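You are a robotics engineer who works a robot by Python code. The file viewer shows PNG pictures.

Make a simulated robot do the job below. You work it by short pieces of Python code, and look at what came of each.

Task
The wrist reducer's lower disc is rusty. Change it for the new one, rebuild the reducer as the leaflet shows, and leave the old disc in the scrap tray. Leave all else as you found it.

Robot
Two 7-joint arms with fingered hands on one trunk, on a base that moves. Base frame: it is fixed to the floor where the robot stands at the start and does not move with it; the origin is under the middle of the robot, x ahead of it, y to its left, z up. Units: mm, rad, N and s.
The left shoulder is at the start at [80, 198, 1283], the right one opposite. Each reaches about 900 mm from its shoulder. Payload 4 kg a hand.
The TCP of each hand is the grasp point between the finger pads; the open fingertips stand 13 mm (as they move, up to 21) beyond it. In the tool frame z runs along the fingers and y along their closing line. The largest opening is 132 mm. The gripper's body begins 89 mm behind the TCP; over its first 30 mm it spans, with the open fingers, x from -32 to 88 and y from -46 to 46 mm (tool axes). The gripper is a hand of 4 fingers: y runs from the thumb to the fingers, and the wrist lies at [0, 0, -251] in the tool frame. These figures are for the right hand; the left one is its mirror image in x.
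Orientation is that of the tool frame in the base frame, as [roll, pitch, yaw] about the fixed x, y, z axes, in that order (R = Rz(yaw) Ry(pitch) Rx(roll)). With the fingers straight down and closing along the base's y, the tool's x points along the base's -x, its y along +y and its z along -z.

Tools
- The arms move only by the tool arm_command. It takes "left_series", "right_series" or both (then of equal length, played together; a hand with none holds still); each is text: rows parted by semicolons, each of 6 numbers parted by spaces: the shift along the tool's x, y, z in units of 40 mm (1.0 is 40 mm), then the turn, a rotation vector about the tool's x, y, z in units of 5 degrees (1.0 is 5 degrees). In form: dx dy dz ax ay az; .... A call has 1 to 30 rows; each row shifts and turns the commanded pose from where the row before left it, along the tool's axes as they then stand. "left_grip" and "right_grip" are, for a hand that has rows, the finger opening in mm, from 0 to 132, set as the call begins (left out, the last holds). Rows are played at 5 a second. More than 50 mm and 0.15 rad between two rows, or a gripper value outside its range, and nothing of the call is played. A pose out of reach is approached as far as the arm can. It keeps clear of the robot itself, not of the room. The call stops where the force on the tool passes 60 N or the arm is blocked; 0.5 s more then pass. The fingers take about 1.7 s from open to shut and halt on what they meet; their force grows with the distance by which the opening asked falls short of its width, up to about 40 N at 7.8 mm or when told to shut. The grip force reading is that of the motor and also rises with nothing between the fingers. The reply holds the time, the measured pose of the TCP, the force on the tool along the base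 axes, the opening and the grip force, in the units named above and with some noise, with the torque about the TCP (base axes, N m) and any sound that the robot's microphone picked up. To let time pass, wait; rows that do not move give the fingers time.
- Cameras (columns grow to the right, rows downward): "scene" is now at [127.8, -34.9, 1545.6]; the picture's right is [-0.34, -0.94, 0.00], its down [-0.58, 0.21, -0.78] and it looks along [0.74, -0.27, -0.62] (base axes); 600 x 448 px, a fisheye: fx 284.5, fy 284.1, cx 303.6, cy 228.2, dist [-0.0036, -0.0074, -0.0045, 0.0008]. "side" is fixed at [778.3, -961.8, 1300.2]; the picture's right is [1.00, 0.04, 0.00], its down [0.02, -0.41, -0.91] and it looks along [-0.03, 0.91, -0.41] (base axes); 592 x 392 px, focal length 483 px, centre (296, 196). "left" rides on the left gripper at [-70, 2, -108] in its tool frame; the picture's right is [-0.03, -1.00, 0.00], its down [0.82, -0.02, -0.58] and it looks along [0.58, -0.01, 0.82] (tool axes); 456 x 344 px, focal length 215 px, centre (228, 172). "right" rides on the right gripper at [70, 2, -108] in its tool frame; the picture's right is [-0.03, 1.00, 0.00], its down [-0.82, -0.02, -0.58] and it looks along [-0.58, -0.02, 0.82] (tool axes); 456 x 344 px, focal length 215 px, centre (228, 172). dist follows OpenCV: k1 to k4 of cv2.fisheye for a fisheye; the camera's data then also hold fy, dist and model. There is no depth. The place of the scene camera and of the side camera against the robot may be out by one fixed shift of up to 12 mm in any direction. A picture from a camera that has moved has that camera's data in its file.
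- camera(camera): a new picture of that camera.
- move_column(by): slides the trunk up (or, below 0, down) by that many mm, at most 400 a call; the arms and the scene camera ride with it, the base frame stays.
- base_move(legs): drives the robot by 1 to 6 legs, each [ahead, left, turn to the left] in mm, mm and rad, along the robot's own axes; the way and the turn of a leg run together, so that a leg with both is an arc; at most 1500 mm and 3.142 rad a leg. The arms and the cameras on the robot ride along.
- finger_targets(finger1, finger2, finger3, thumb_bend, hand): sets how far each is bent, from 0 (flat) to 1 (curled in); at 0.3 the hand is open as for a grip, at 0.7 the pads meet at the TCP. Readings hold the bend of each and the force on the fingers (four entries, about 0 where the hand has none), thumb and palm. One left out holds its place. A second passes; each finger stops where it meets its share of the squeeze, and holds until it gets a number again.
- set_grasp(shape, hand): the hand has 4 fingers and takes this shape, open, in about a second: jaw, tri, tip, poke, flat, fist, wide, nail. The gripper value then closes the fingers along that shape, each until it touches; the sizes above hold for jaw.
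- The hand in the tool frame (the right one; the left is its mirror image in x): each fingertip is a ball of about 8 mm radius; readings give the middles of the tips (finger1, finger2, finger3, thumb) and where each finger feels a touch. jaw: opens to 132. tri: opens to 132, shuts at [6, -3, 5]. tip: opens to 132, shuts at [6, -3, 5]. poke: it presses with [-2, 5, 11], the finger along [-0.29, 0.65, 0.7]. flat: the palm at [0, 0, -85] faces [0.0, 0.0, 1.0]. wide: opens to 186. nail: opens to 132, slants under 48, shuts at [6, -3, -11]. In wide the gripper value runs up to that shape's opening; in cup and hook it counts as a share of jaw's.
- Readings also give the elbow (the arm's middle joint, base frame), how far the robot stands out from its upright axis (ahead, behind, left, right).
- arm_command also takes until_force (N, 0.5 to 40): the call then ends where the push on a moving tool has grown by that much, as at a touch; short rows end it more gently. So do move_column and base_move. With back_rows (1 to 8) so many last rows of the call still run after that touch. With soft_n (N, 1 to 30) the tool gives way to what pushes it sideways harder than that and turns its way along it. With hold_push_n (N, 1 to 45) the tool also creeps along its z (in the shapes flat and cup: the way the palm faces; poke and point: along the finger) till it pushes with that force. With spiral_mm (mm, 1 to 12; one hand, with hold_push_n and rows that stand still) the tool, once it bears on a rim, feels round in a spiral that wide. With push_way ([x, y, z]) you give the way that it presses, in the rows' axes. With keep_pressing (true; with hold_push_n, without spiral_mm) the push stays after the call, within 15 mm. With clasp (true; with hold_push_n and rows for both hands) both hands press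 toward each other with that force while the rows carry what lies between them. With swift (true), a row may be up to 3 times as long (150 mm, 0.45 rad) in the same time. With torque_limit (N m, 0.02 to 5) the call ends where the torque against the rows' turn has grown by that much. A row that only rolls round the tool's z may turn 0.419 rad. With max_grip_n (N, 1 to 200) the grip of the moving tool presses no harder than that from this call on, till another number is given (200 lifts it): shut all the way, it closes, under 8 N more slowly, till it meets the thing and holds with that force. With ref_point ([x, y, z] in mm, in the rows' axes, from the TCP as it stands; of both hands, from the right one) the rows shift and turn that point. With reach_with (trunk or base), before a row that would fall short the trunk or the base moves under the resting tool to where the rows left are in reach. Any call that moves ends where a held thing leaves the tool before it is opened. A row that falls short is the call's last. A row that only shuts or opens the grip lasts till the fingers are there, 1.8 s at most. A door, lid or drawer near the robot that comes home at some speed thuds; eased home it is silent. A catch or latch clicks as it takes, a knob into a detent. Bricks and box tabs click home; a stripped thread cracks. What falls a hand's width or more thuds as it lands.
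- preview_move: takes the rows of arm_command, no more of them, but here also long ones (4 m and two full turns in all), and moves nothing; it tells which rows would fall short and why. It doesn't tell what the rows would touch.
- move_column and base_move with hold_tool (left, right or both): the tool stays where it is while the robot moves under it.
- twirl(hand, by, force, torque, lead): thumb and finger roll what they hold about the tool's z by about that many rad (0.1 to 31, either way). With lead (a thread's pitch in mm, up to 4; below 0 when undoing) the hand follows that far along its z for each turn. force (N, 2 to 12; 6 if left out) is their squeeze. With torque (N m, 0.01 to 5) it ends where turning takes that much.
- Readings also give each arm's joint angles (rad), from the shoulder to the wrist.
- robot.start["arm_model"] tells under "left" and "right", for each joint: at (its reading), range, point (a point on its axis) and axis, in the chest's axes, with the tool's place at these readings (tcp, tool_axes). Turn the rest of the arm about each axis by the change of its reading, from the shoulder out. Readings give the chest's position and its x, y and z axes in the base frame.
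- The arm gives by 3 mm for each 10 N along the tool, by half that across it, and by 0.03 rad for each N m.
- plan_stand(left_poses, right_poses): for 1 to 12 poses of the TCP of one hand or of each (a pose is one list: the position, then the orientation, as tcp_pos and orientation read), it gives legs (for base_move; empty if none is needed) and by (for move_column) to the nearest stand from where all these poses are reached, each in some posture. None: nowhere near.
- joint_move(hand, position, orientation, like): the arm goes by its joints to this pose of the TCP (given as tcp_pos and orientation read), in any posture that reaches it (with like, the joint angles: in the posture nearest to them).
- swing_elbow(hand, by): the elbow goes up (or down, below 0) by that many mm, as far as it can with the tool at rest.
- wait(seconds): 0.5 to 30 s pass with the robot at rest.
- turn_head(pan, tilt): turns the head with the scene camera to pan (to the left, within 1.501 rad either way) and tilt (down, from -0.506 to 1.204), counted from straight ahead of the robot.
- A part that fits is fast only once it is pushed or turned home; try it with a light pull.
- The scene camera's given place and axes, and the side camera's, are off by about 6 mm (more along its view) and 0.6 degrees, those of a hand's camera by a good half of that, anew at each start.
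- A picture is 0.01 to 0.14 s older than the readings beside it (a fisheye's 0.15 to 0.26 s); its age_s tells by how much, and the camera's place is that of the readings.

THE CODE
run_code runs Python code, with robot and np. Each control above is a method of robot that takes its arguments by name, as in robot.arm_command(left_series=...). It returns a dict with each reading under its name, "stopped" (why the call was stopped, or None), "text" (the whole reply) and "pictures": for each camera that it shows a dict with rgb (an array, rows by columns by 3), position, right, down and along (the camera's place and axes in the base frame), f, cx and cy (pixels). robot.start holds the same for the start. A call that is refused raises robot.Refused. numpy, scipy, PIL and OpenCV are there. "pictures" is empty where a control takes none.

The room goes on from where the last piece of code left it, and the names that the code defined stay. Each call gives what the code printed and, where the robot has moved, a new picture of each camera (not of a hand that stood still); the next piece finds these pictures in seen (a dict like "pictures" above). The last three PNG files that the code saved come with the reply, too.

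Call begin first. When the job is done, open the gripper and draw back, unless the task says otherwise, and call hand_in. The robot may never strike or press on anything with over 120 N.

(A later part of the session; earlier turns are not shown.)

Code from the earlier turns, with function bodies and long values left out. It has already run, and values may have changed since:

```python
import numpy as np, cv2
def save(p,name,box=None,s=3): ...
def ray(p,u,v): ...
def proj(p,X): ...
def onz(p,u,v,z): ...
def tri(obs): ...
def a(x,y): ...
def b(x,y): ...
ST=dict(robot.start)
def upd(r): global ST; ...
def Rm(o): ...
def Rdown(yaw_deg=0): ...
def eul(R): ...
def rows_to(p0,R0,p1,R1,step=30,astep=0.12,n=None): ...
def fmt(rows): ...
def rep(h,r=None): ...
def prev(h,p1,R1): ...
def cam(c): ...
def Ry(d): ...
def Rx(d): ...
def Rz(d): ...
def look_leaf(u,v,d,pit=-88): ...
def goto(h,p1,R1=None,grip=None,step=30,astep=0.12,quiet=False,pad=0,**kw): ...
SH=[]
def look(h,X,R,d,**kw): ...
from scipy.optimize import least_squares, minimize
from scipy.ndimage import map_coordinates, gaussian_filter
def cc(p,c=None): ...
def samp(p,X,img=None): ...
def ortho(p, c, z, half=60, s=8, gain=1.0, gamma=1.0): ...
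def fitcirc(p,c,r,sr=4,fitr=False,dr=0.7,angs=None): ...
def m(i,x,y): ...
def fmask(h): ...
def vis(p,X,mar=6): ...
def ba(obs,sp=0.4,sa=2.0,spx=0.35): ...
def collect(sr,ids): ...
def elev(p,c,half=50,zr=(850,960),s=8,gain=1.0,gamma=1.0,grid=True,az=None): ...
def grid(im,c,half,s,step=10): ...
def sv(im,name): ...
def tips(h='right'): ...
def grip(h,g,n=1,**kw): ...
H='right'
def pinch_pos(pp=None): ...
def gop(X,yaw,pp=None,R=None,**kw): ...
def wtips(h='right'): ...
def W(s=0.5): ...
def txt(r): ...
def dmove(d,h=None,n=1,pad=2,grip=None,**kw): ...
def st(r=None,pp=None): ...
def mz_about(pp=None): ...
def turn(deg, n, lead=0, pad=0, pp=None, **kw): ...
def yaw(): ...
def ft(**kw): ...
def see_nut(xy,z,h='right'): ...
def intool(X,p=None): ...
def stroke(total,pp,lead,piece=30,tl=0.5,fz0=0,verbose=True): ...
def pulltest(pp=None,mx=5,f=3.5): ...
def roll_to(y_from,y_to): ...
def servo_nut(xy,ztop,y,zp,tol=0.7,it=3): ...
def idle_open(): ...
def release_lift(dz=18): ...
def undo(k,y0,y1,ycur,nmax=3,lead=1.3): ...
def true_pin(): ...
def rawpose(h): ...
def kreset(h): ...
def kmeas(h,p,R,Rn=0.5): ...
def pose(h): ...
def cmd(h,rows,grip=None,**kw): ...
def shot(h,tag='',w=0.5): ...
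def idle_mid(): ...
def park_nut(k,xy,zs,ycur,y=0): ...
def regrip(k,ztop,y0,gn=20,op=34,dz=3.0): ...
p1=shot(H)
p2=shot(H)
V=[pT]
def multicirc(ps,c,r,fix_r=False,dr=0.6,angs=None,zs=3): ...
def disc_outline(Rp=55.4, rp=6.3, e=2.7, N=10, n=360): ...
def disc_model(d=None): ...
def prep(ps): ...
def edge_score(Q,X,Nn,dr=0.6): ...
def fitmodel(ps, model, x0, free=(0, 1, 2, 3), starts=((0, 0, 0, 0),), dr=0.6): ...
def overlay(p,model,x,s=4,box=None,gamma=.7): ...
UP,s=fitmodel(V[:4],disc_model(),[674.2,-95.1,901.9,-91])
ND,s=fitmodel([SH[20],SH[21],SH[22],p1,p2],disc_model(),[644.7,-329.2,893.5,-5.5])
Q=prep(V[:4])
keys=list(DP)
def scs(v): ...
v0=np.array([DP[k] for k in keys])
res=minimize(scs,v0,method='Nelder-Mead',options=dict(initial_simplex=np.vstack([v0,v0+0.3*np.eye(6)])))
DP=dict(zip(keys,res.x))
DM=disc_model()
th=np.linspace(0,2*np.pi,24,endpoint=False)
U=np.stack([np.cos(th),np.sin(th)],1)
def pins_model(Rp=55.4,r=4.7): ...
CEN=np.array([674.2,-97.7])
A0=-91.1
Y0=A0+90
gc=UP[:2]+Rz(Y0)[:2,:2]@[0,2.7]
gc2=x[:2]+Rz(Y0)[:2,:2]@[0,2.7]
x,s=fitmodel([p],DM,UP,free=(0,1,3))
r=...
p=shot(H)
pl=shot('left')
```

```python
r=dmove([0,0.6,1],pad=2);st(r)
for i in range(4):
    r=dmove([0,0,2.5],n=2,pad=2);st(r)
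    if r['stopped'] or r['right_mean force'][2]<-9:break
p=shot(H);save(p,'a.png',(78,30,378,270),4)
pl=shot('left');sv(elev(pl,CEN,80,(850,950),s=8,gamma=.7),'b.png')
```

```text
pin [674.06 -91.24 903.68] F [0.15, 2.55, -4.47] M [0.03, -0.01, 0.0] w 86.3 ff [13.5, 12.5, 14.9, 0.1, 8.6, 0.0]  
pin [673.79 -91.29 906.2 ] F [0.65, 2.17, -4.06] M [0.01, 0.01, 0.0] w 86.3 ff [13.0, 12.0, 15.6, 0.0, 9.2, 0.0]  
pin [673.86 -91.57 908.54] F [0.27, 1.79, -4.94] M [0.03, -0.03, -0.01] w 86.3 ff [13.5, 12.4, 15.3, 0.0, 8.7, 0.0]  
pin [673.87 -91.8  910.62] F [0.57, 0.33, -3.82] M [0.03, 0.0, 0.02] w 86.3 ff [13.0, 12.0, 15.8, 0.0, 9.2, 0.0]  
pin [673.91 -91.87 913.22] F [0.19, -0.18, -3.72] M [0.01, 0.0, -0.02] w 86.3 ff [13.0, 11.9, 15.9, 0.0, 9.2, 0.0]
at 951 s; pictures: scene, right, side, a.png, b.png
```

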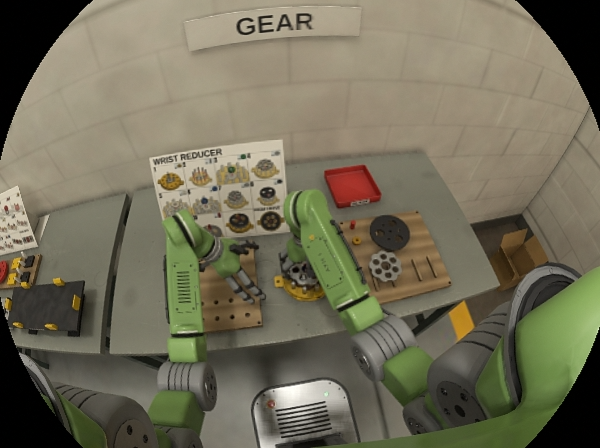

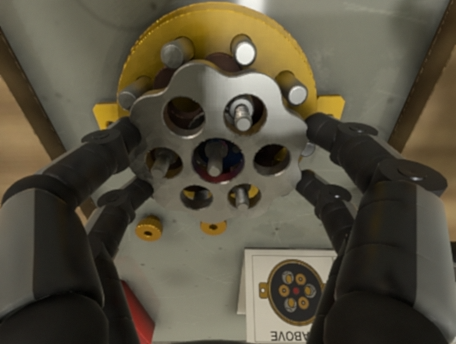

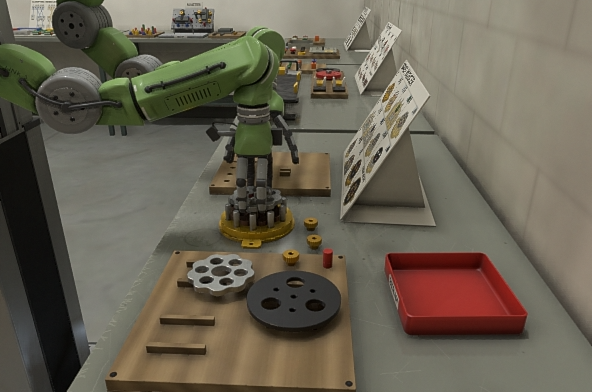

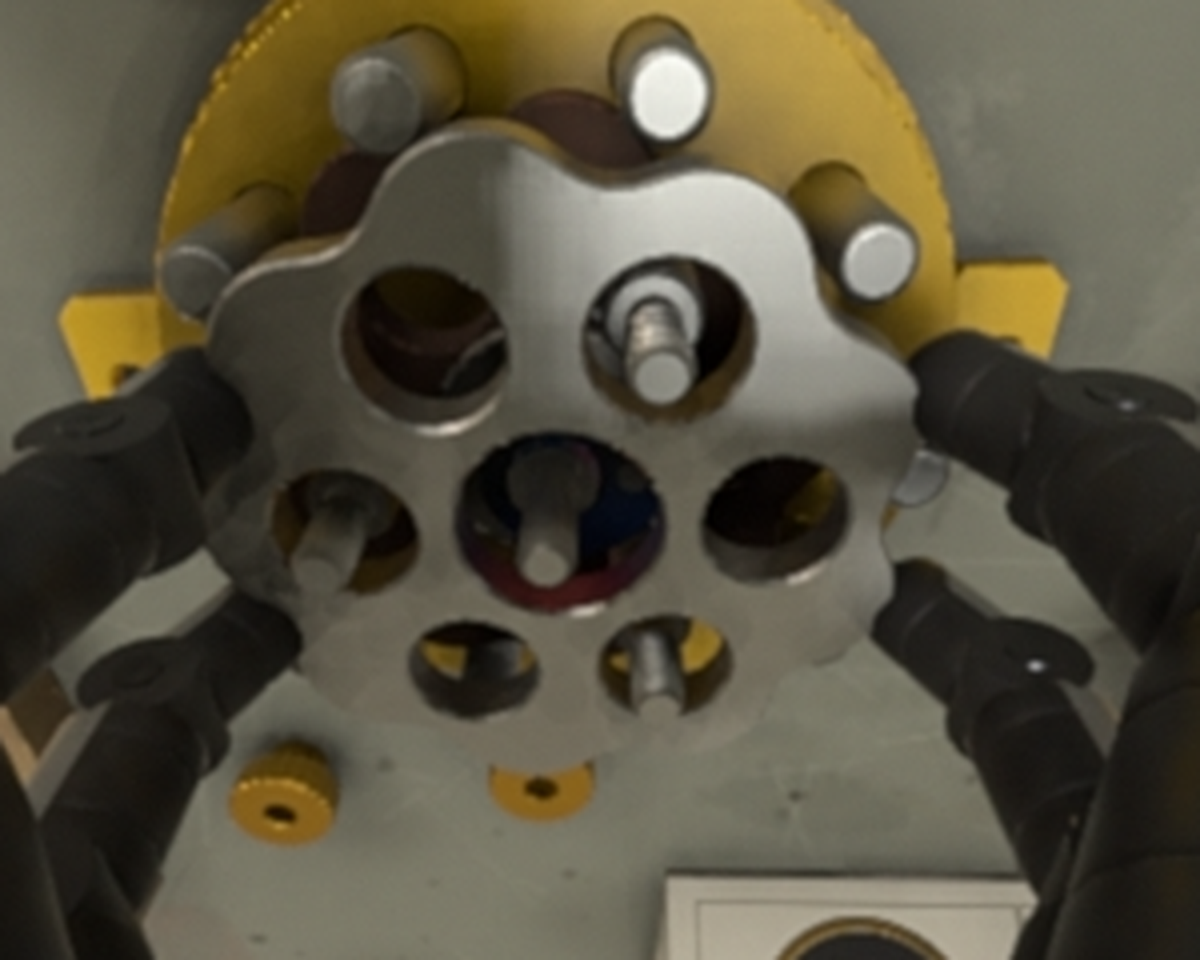

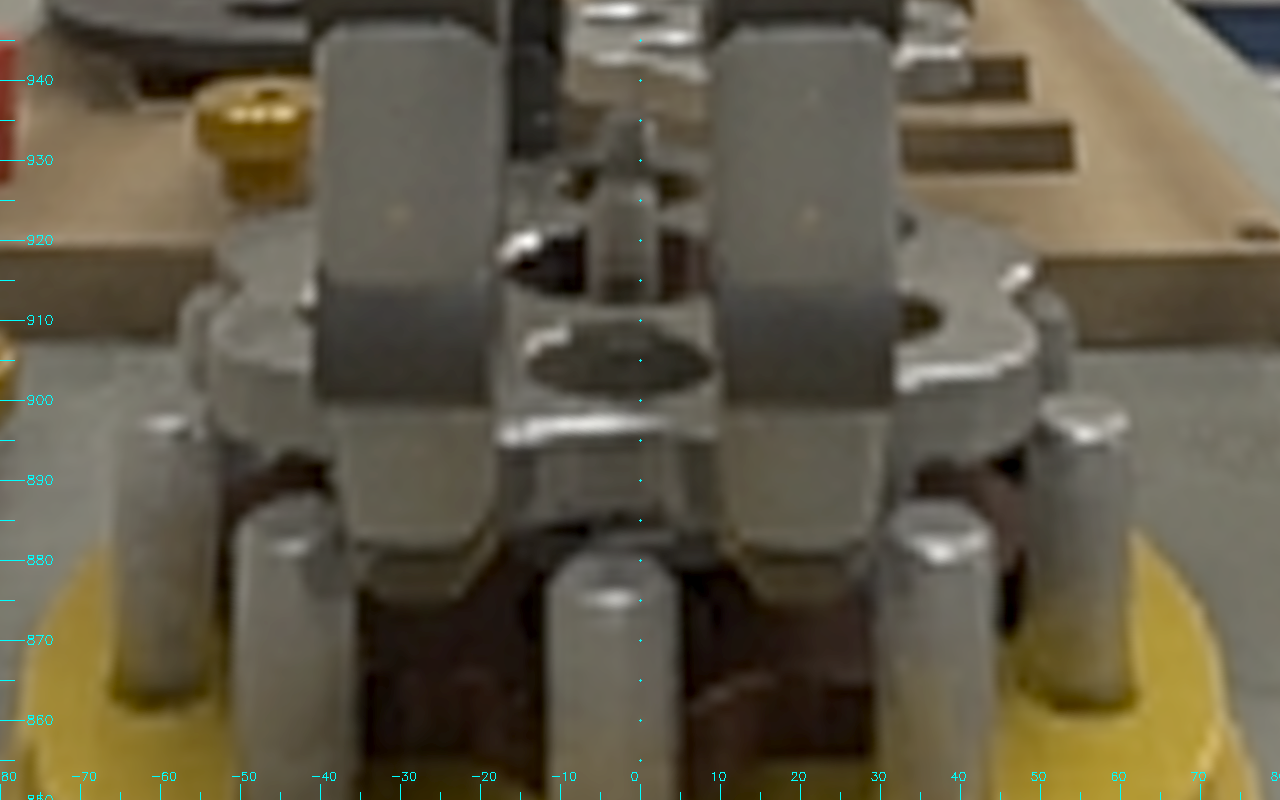

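```python
r=dmove([0,0,24],n=8,pad=1,until_force=5);st(r);assert not r['stopped']
r=dmove([0,0,20],n=2,pad=1)
p=shot(H);x,s=fitmodel([p],DM,[*UP[:2],pinch_pos()[2]+3.5,-91],free=(0,1,2,3,4,5));print(x,s,intool(x[:3]),x[3]-yaw())
gop([613,-455,957],Y0,quiet=True,step=20);gop([613,-455,897],Y0,quiet=True,pad=2,step=15);st()
p=shot(H)
r=gop([613,-455,880],Y0,step=1,until_force=5,quiet=True);assert r['stopped'];r=W();st(r)
p=shot(H)
```

```text
pin [674.12 -92.39 937.5 ] F [0.0, -0.4, -3.9] M [0.0, -0.03, 0.01] w 86.3 ff [13.1, 11.9, 15.9, 0.0, 9.4, 0.1]  
[674.35 -96.26 960.63 -90.51   0.56  -0.46] 1.53 [-0.23 -3.6   1.94] -89.10029201183164
pin [ 613.57 -454.38  896.91] F [0.2, 0.2, -3.4] M [0.01, 0.0, -0.03] w 86.3 ff [13.0, 12.1, 15.2, 0.1, 10.1, 0.0]  
right p [ 613.7 -456.1  894.4] eul [179.97   0.23 179.11] F [-0.5, 0.4, -1.9] M [-0.05, -0.01, -0.02] w 86.3 gf 15.7 stop stopped in row 13 (right hand): the force on the tool changed by as much as was asked; the commanded pose now lies on the row's line, as far along as the tool got t 964.3
pin [ 613.72 -456.1   889.4 ] F [0.08, 0.93, -1.99] M [0.0, 0.01, 0.02] w 86.3 ff [13.8, 12.2, 15.0, 0.0, 9.7, 0.1]
at 965 s; pictures: scene, right, side
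```

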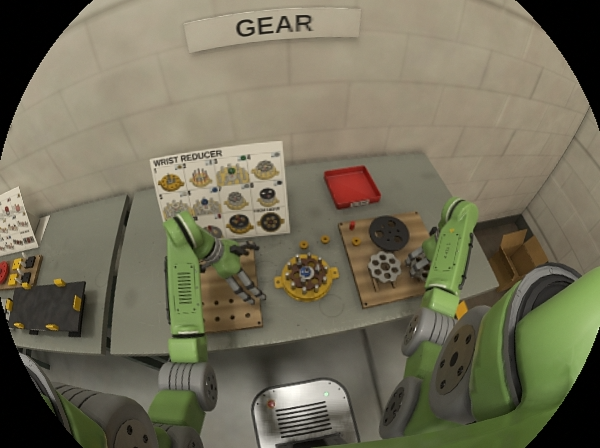

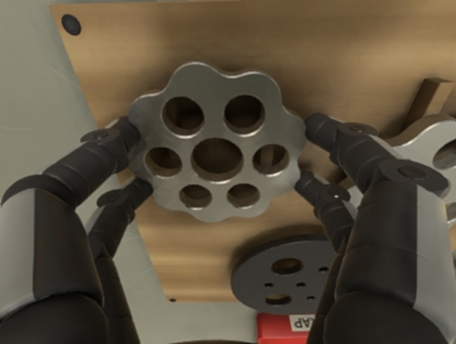

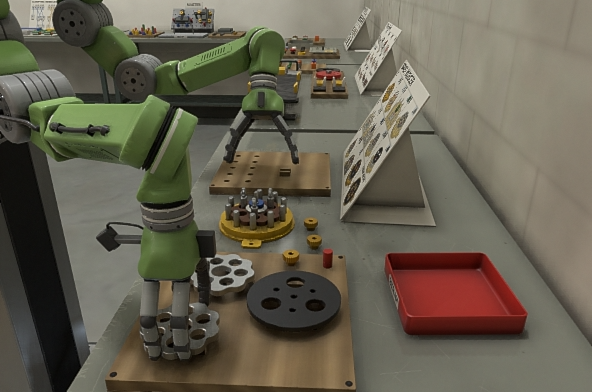

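```python
r=dmove([0,0,-0.5],pad=2);st(r);UP_PARK=pose(H)
r=grip(H,104,n=7);st(r);assert max(ST['right_finger forces'])<0.6
r=dmove([0,0,25],n=4,pad=0);p=shot(H)
UPK,s=fitmodel([p],DM,[613.5,-459,892.7,-91],free=(0,1,2,3));print(UPK,s)
r=dmove([0,0,70],n=3,pad=0)
V2=[]
goto('left',[674,-10,925],Rz(90)@Ry(28)@Rdown(),quiet=True,until_force=5);V2.append(shot('left'))
goto('left',[674,-10,960],Rz(90)@Ry(10)@Rdown(),quiet=True)
V2.append(look('left',[*CEN,900],Rz(90)@Ry(0)@Rdown(),175,quiet=True))
V2.append(look('left',[*CEN,900],Rz(40)@Ry(0)@Rdown(),175,quiet=True))
V2.append(look('left',[*CEN,900],Rz(0)@Ry(-5)@Rdown(),175,quiet=True))
V2.append(look('left',[*CEN,900],Rz(-10)@Ry(-35)@Rdown(),180,quiet=True))
LO,s=fitmodel(V2[1:],DM,[674.2,-100.3,888,89],starts=((0,0,0,0),(0,0,-2,0),(0,0,2,0)));print('lower',LO,s)
print('cam',multicirc(V2[1:],[674.2,-95.1,902],15.2))
print('washer',multicirc(V2[1:],[674.2,-97.7,891],21))
sv(grid(ortho(V2[4],CEN,891,70,8,gamma=.7),0,70,8),'a.png')
sv(elev(V2[0],CEN,70,(850,940),s=9,gamma=.6),'b.png')
sv(overlay(V2[2],DM,LO,6),'c.png')
```

```text
pin [ 613.8  -455.99  888.38] F [-0.07, 0.54, -1.93] M [-0.05, -0.02, 0.0] w 86.3 ff [13.9, 12.1, 14.9, 0.0, 10.0, 0.0]  
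pin [ 613.85 -455.52  888.15] F [-0.03, -0.04, 0.07] M [-0.03, 0.0, 0.03] w 103.6 ff [0.0, 0.0, 0.0, 0.0, 0.0, 0.0]  
[ 612.28 -459.51  893.14  -90.9     0.      0.  ] 1.73
lower [ 674.66 -101.23  885.81   88.92    0.      0.  ] 1.33
cam (array([674.6 , -94.95, 900.12,  15.05]), np.float64(1.53))
washer (array([674.58, -98.4 , 889.98,  21.33]), np.float64(1.88))
at 984 s; pictures: scene, right, left, side, a.png, b.png, c.png
```

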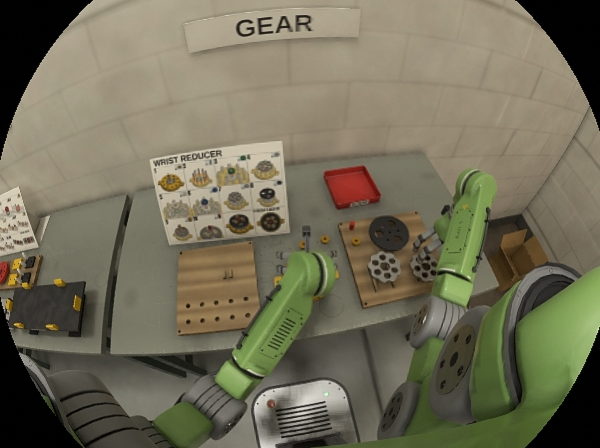

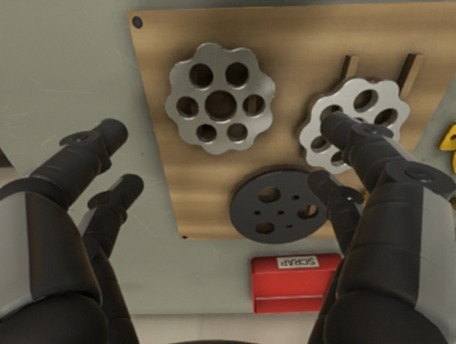

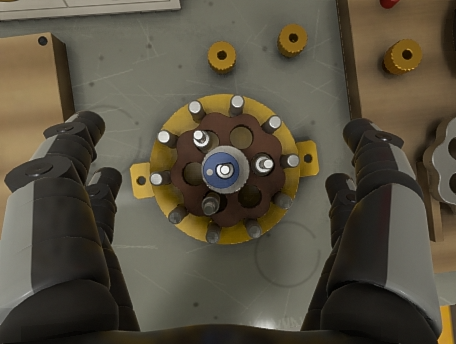

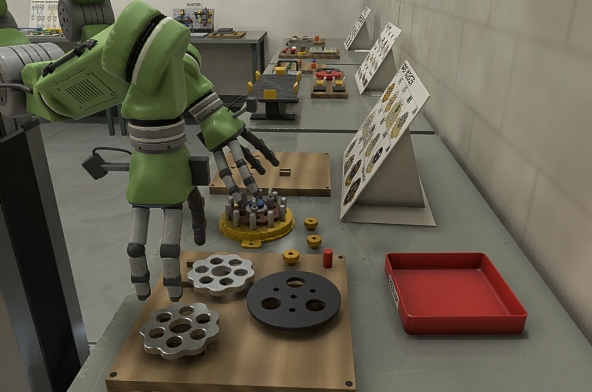

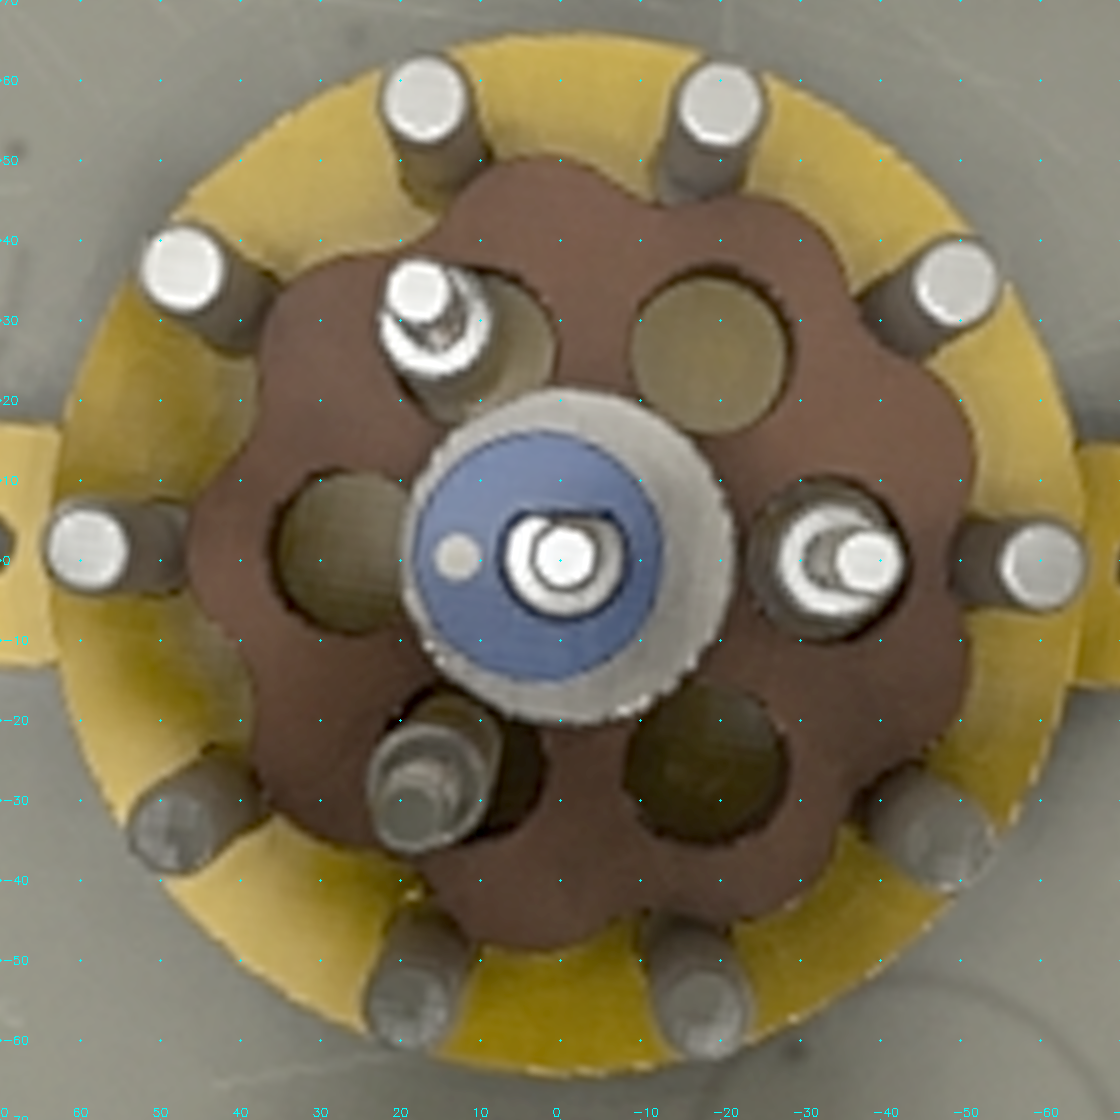

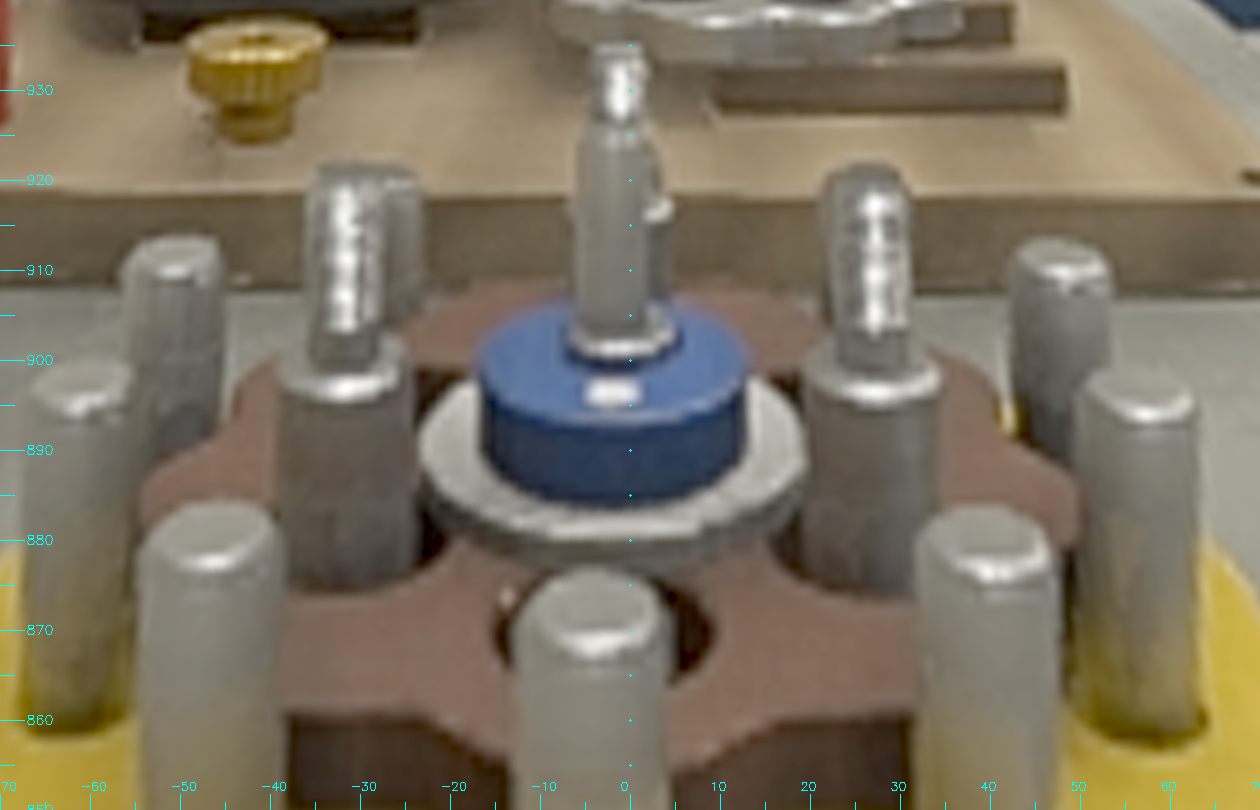

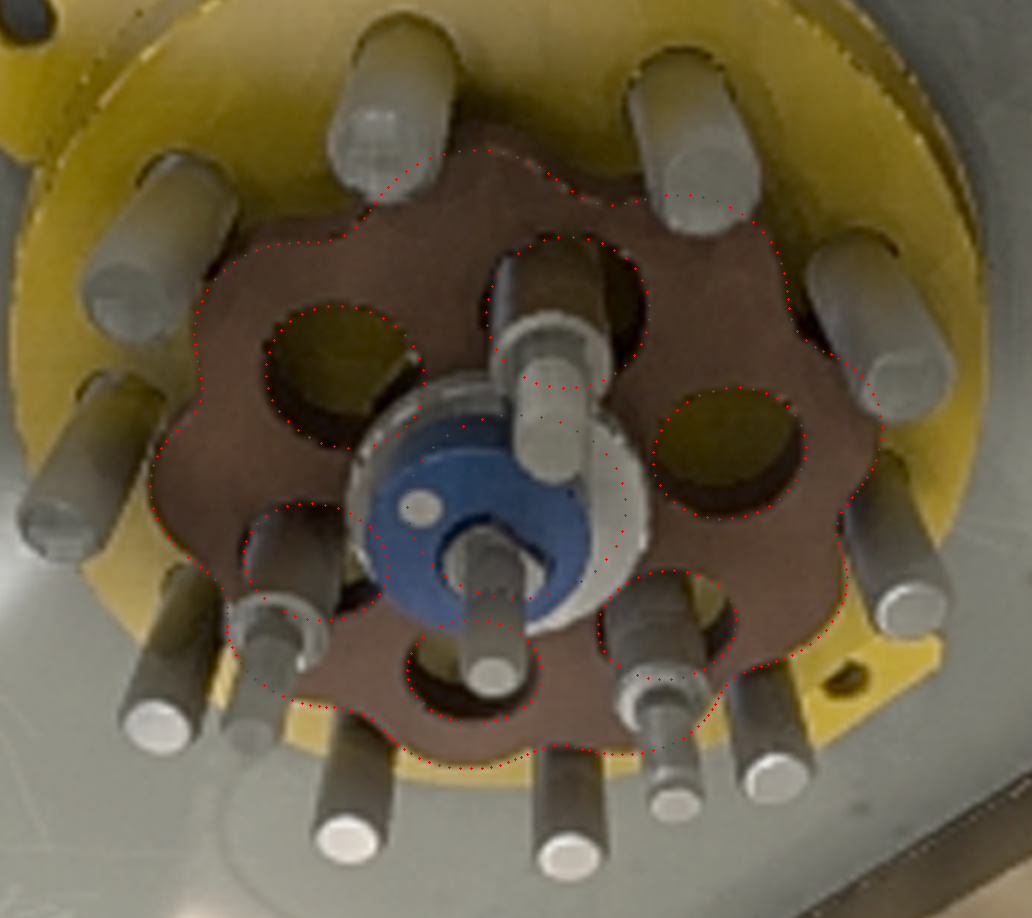

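```python
goto('left',[674,0,985],Rz(20)@Ry(-10)@Rdown(),quiet=True)
goto('left',[674,50,985],Rz(90)@Rdown(),quiet=True)
goto('left',[674,45,935],Rz(90)@Ry(28)@Rdown(),quiet=True)
PP=np.array([18,0,5.])
upd(robot.set_grasp(shape='tip',hand='right'))
CAMC=CEN+Rz(A0)[:2,:2]@[-2.7,0];print(CAMC)
gop([*CAMC,965],-31,grip=38,quiet=True,pad=3,max_grip_n=14)
idle_open();r=ft(finger1=0.59,thumb_bend=0.585,finger2=0.2,finger3=0.2);W();print(tips(),ST['right_bend'])
for b_ in (0.62,0.635,0.59):
    r=ft(finger1=b_,thumb_bend=b_-0.005);W();print(b_,tips()[[0,3]].tolist(),ST['right_bend'],ST['right_width'])
gop([*CAMC,935],-31,quiet=True,pad=1)
p=shot(H);c,_,_=fitcirc(p,[*CAMC,900.5],15,sr=2);print(c,intool(c));save(p,'a.png',(128,20,328,220),5)
```

```text
[674.25 -95.  ]
[[ 18.2  26.2   4.7]
 [-18.   83.8   0.7]
 [-17.7 -84.4  -0.4]
 [ 18.  -26.8   4.7]] [0.59, 0.2, 0.21, 0.59]
0.62 [[17.8, 20.8, 5.5], [17.4, -22.6, 5.1]] [0.62, 0.2, 0.21, 0.61] 28.6
0.635 [[17.6, 18.5, 5.4], [18.2, -19.9, 5.8]] [0.63, 0.2, 0.21, 0.63] 24.2
0.59 [[18.1, 25.7, 5.8], [17.7, -25.6, 4.7]] [0.59, 0.2, 0.21, 0.58] 36.7
[673.52 -94.25 900.5 ] [19.15  0.3  40.3 ]
at 1005 s; pictures: scene, right, left, side, a.png
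```

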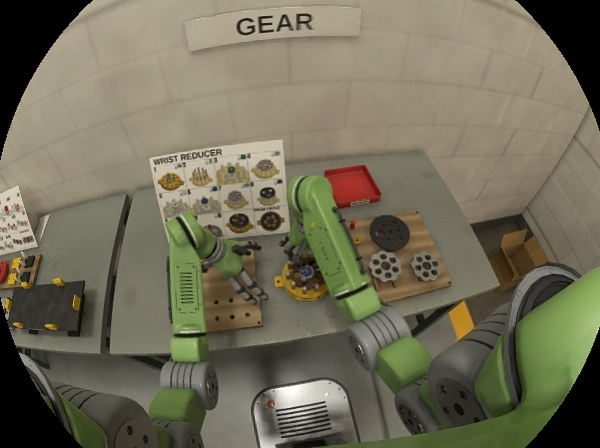

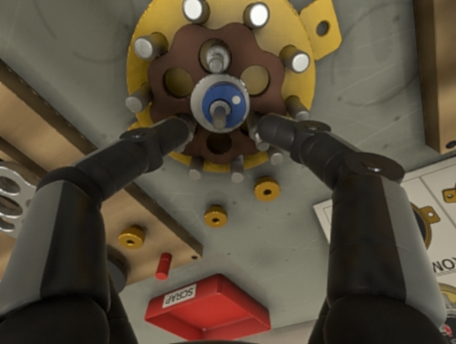

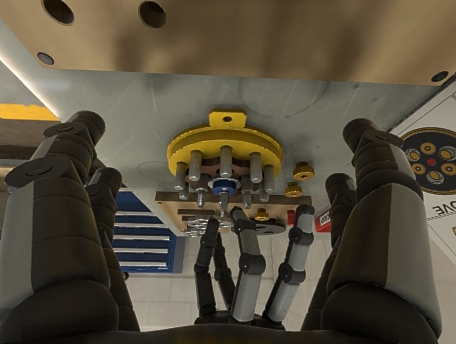

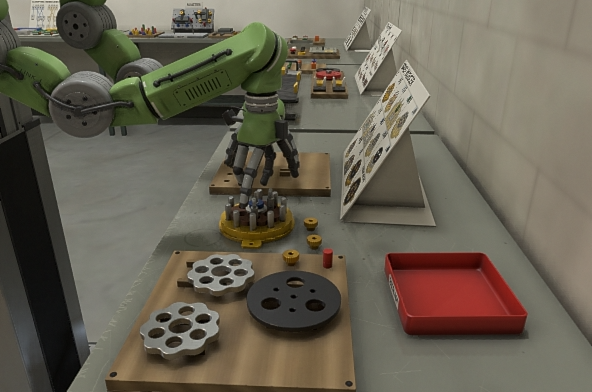

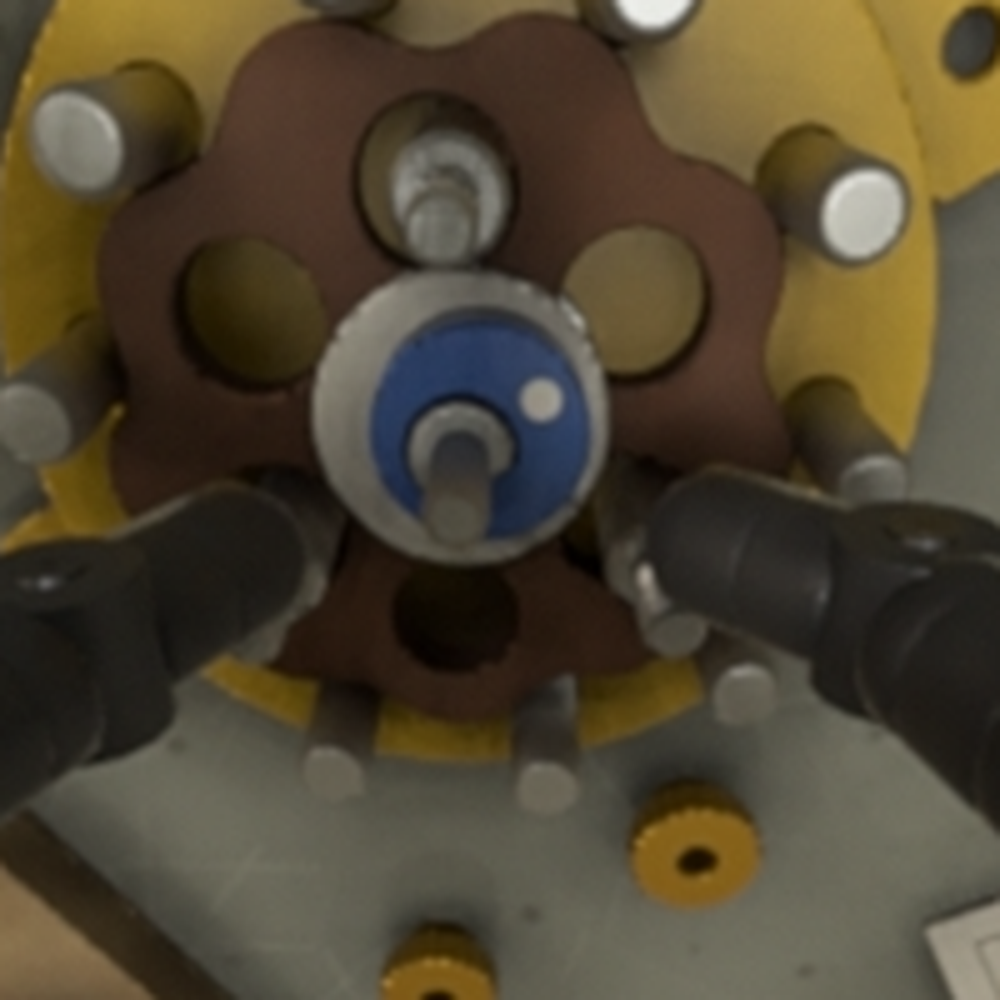

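```python
gop([c[0],c[1],914],-31,quiet=True,step=5,until_force=3)
p=shot(H);c,_,_=fitcirc(p,[*CAMC,900.5],15,sr=2);print(c,intool(c))
r=gop([c[0],c[1],895],-31,step=1.2,until_force=2,quiet=True);r=W();st(r);print(r.get('right_touch'))
p=shot(H);c,_,_=fitcirc(p,[*CAMC,900.5],15,sr=2);print(c,intool(c));save(p,'a.png',(128,20,328,220),5)
pl=shot('left');sv(elev(pl,CEN,70,(860,950),s=8,gamma=.7),'b.png')
```

```text
[674.76 -94.66 900.5 ] [17.14  0.15 18.58]
right p [ 691.4 -102.9  903.7] eul [-179.85    0.17  148.74] F [-0.5, 0.4, -0.9] M [-0.01, 0.01, 0.02] w 35.6 gf 0.0 stop stopped in row 16 (right hand): the force on the tool changed by as much as was asked; the commanded pose now lies on the row's line, as far along as the tool got t 1010.9
pin [676.02 -93.58 898.65] F [-0.43, -0.1, 0.29] M [0.04, 0.01, 0.02] w 36.2 ff [0.0, 0.1, 0.0, 0.1, 0.3, 0.0]  
None
[675.48 -93.51 900.5 ] [18.38 -0.01  2.37]
at 1012 s; pictures: scene, right, side, a.png, b.png
```

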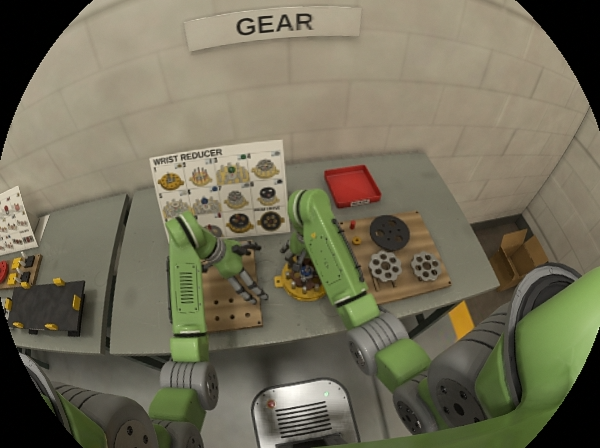

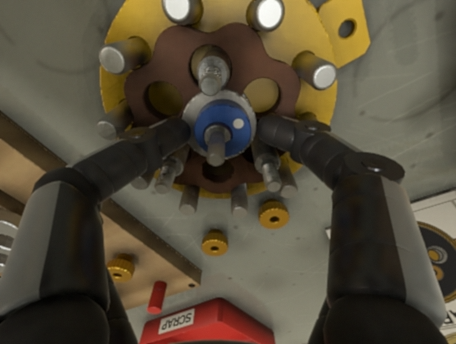

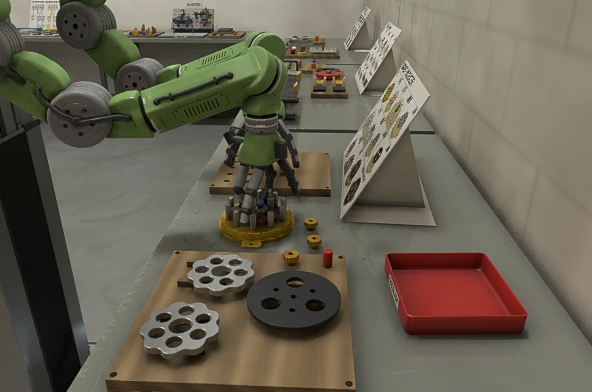

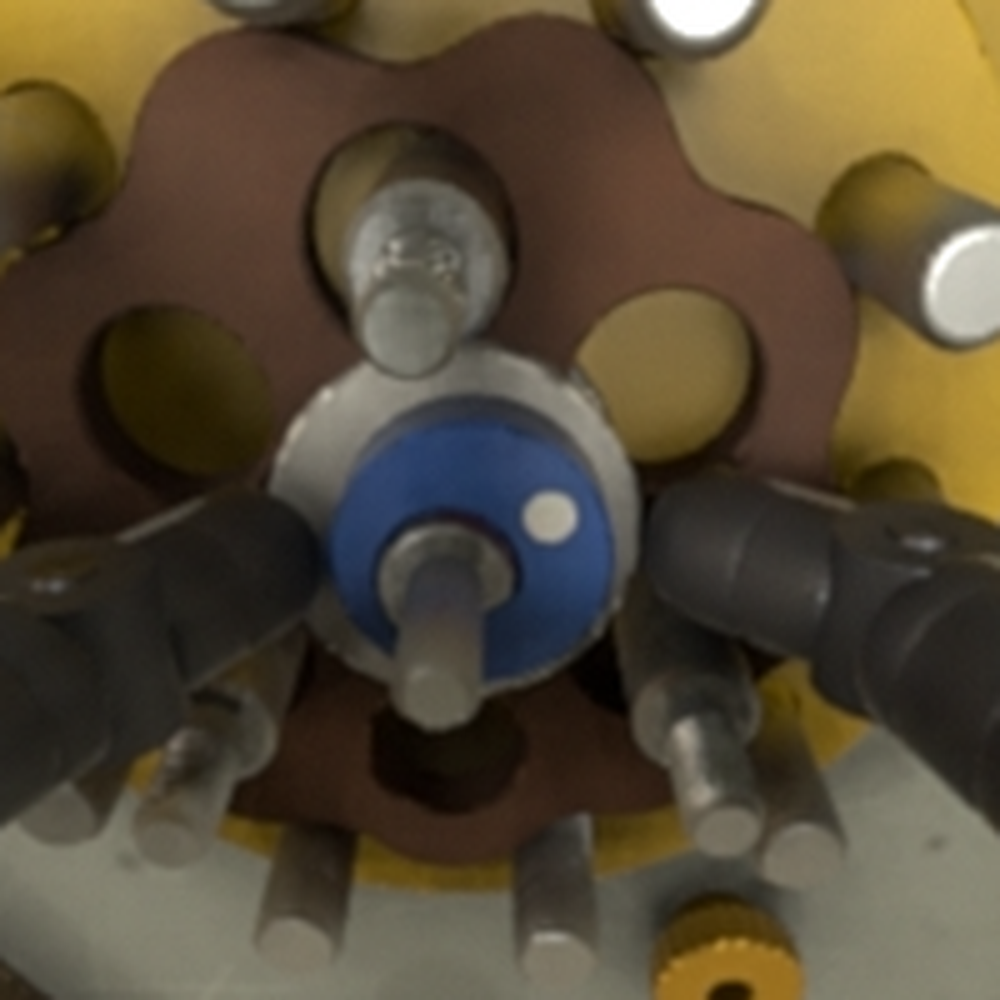

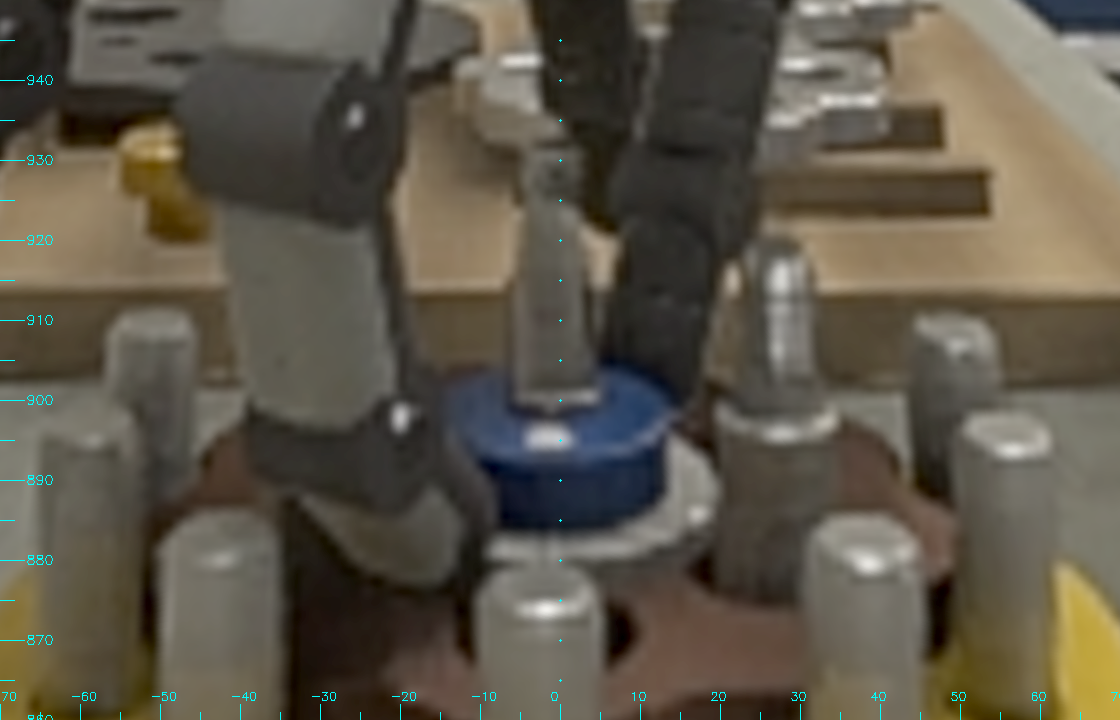

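```python
r=dmove([0,0,0.3],pad=1)
r=ft(finger1=0.70,thumb_bend=0.62);r=W();st(r);print(tips()[[0,3]].tolist(),ST['right_bend'],r.get('right_touch'))
for i in range(4):
    r=dmove([0,0,1.2],pad=2);st(r)
    if r['stopped'] or r['right_mean force'][2]<-4:break
print(r.get('right_touch'))
p=shot(H);save(p,'a.png',(128,20,328,220),5)
pl=shot('left');sv(elev(pl,CEN,70,(860,950),s=8,gamma=.7),'b.png')
```

```text
pin [675.48 -94.26 897.98] F [-1.74, -2.94, 4.57] M [0.04, 0.1, 0.08] w 28.1 ff [5.2, 0.0, 0.0, 0.0, 7.2, 0.0]  
[[17.9, 21.9, 8.1], [19.1, -20.8, 6.1]] [0.6, 0.2, 0.21, 0.63] [[17.6, 18.7, 13.0], None, None, [17.9, -19.4, 11.1]]
pin [674.33 -95.58 899.54] F [-1.38, -3.0, 2.68] M [0.03, 0.06, 0.09] w 28.1 ff [4.6, 0.0, 0.0, 0.0, 6.8, 0.0]  
pin [675.11 -94.9  902.03] F [-1.3, -2.51, 0.92] M [0.06, 0.03, 0.1] w 28.0 ff [4.5, 0.0, 0.1, 0.0, 7.2, 0.0] stopped in row 3 (right hand): the held thing left the tool; the commanded pose is now the measured one 
[[17.9, 17.3, 13.3], None, None, [17.3, -20.3, 12.2]]
at 1018 s; pictures: scene, right, side, a.png, b.png
```

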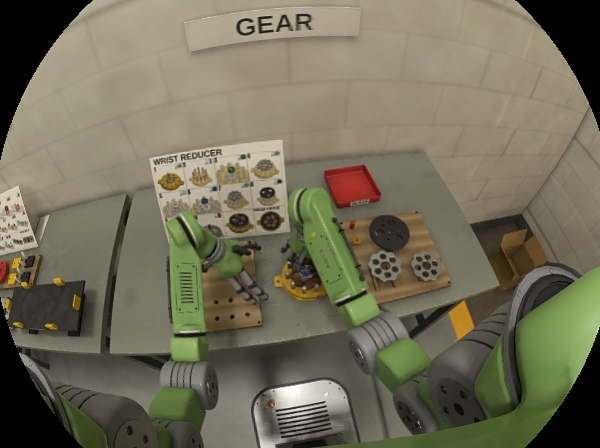

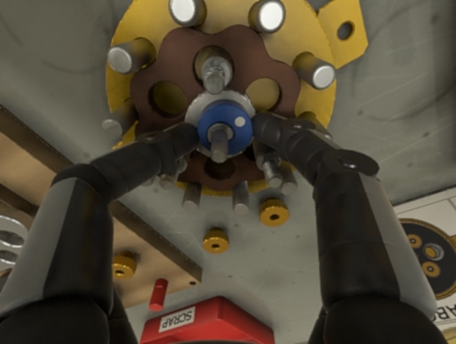

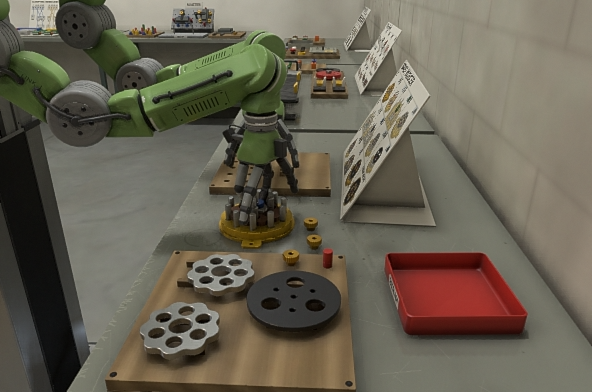

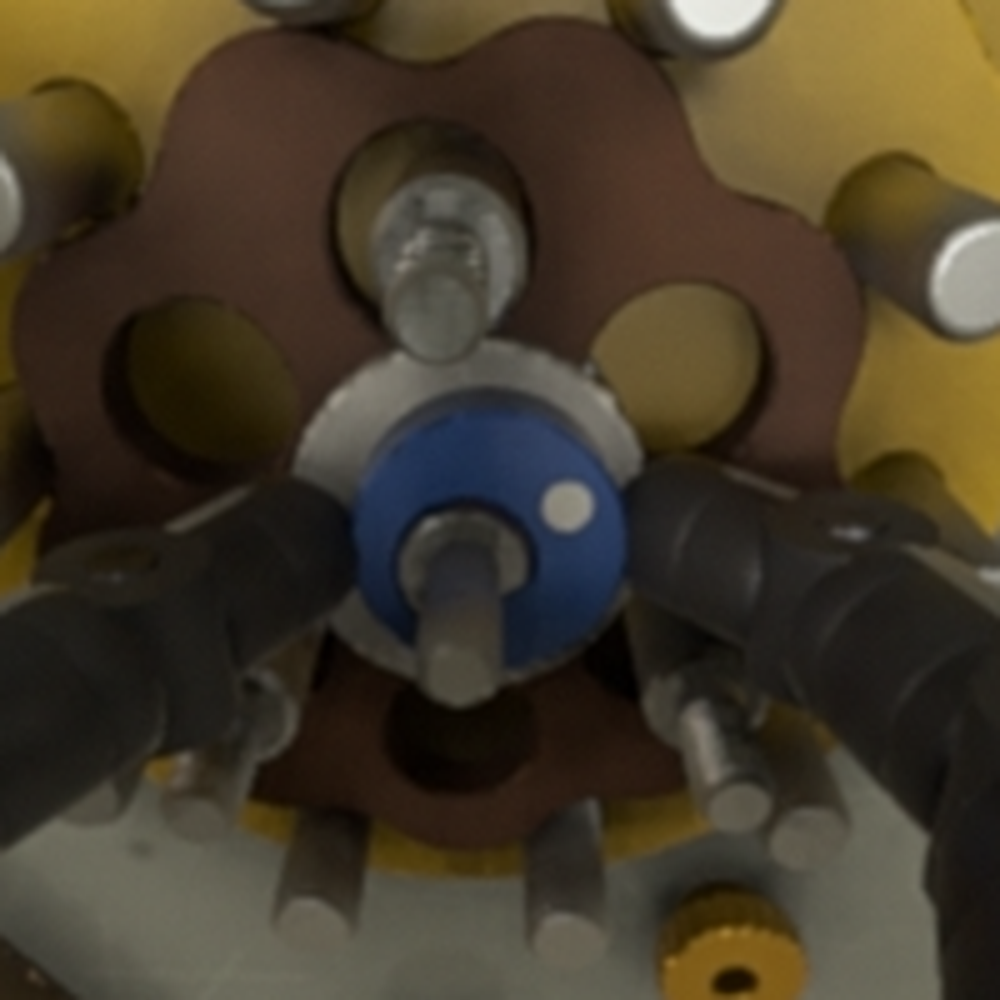

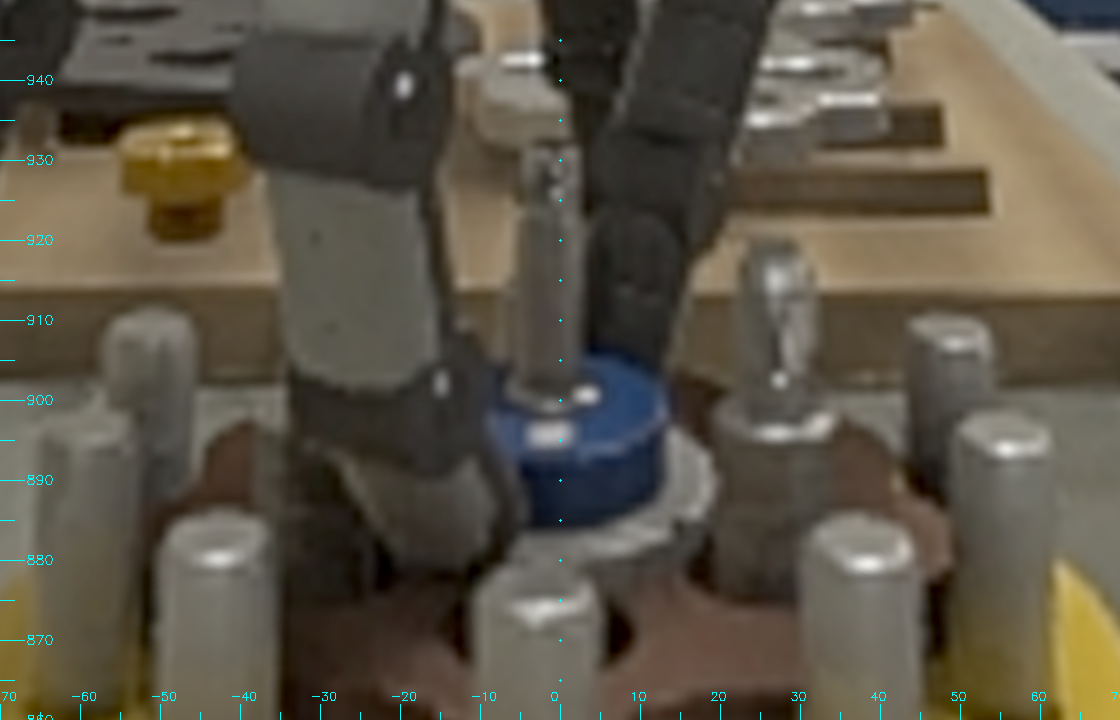

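```python
r=ft(finger1=0.595,thumb_bend=0.585);r=W();st(r);print(tips()[[0,3]].tolist(),ST['right_bend'])
r=dmove([0,0,3],pad=1);r=dmove([0,0,3],pad=1);r=dmove([0,0,-3],pad=1)
p=shot(H);c,_,_=fitcirc(p,[*CAMC,900.5],15,sr=2);print(c,intool(c),pinch_pos(),tips()[[0,3]].tolist())
print(multicirc([p],[*c[:2],900.5],15,fix_r=True))
r=gop([c[0],c[1],899.8],-31,step=1.2,until_force=2,quiet=True,pad=2);r=W();st(r);print(r.get('right_touch'))
r=ft(finger1=0.61,thumb_bend=0.605);st(r);print(tips()[[0,3]].tolist(),r.get('right_touch'))
r=ft(finger1=0.66,thumb_bend=0.625);r=W();st(r);print(tips()[[0,3]].tolist(),r.get('right_touch'))
p=shot(H);save(p,'a.png',(128,20,328,220),5)
pl=shot('left');sv(elev(pl,CEN,70,(860,950),s=8,gamma=.7),'b.png')
```

```text
pin [674.89 -95.82 901.77] F [-0.2, 0.33, 0.49] M [-0.02, 0.01, -0.01] w 38.6 ff [0.0, 0.0, 0.0, 0.1, 0.1, 0.1]  
[[17.5, 28.0, 6.9], [17.6, -26.2, 4.0]] [0.58, 0.2, 0.21, 0.58]
[674.9  -95.65 900.5 ] [17.55 -0.96  8.24] [675.   -94.59 903.74] [[17.7, 25.0, 4.8], [17.6, -26.2, 4.0]]
(array([670.97, -91.25, 911.98,   8.9 ]), np.float64(1.62))
pin [674.84 -95.82 899.76] F [0.03, 0.12, -0.21] M [0.01, 0.02, 0.03] w 37.4 ff [0.0, 0.1, 0.0, 0.0, 0.1, 0.0]  
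None
pin [674.84 -95.82 899.76] F [-0.4, 0.01, 0.13] M [0.0, -0.02, -0.03] w 31.5 ff [0.1, 0.0, 0.0, 0.0, 0.1, 0.1]  
[[18.6, 23.3, 5.0], [17.9, -22.4, 4.8]] None
pin [674.84 -95.82 899.76] F [-1.94, -2.12, 2.86] M [0.06, 0.04, 0.04] w 26.4 ff [5.4, 0.1, 0.1, 0.1, 7.1, 0.1]  
[[18.1, 21.8, 8.3], [17.4, -18.9, 3.9]] [[18.1, 17.5, 9.0], None, None, [19.6, -13.7, 5.3]]
at 1028 s; pictures: scene, side, a.png, b.png
```

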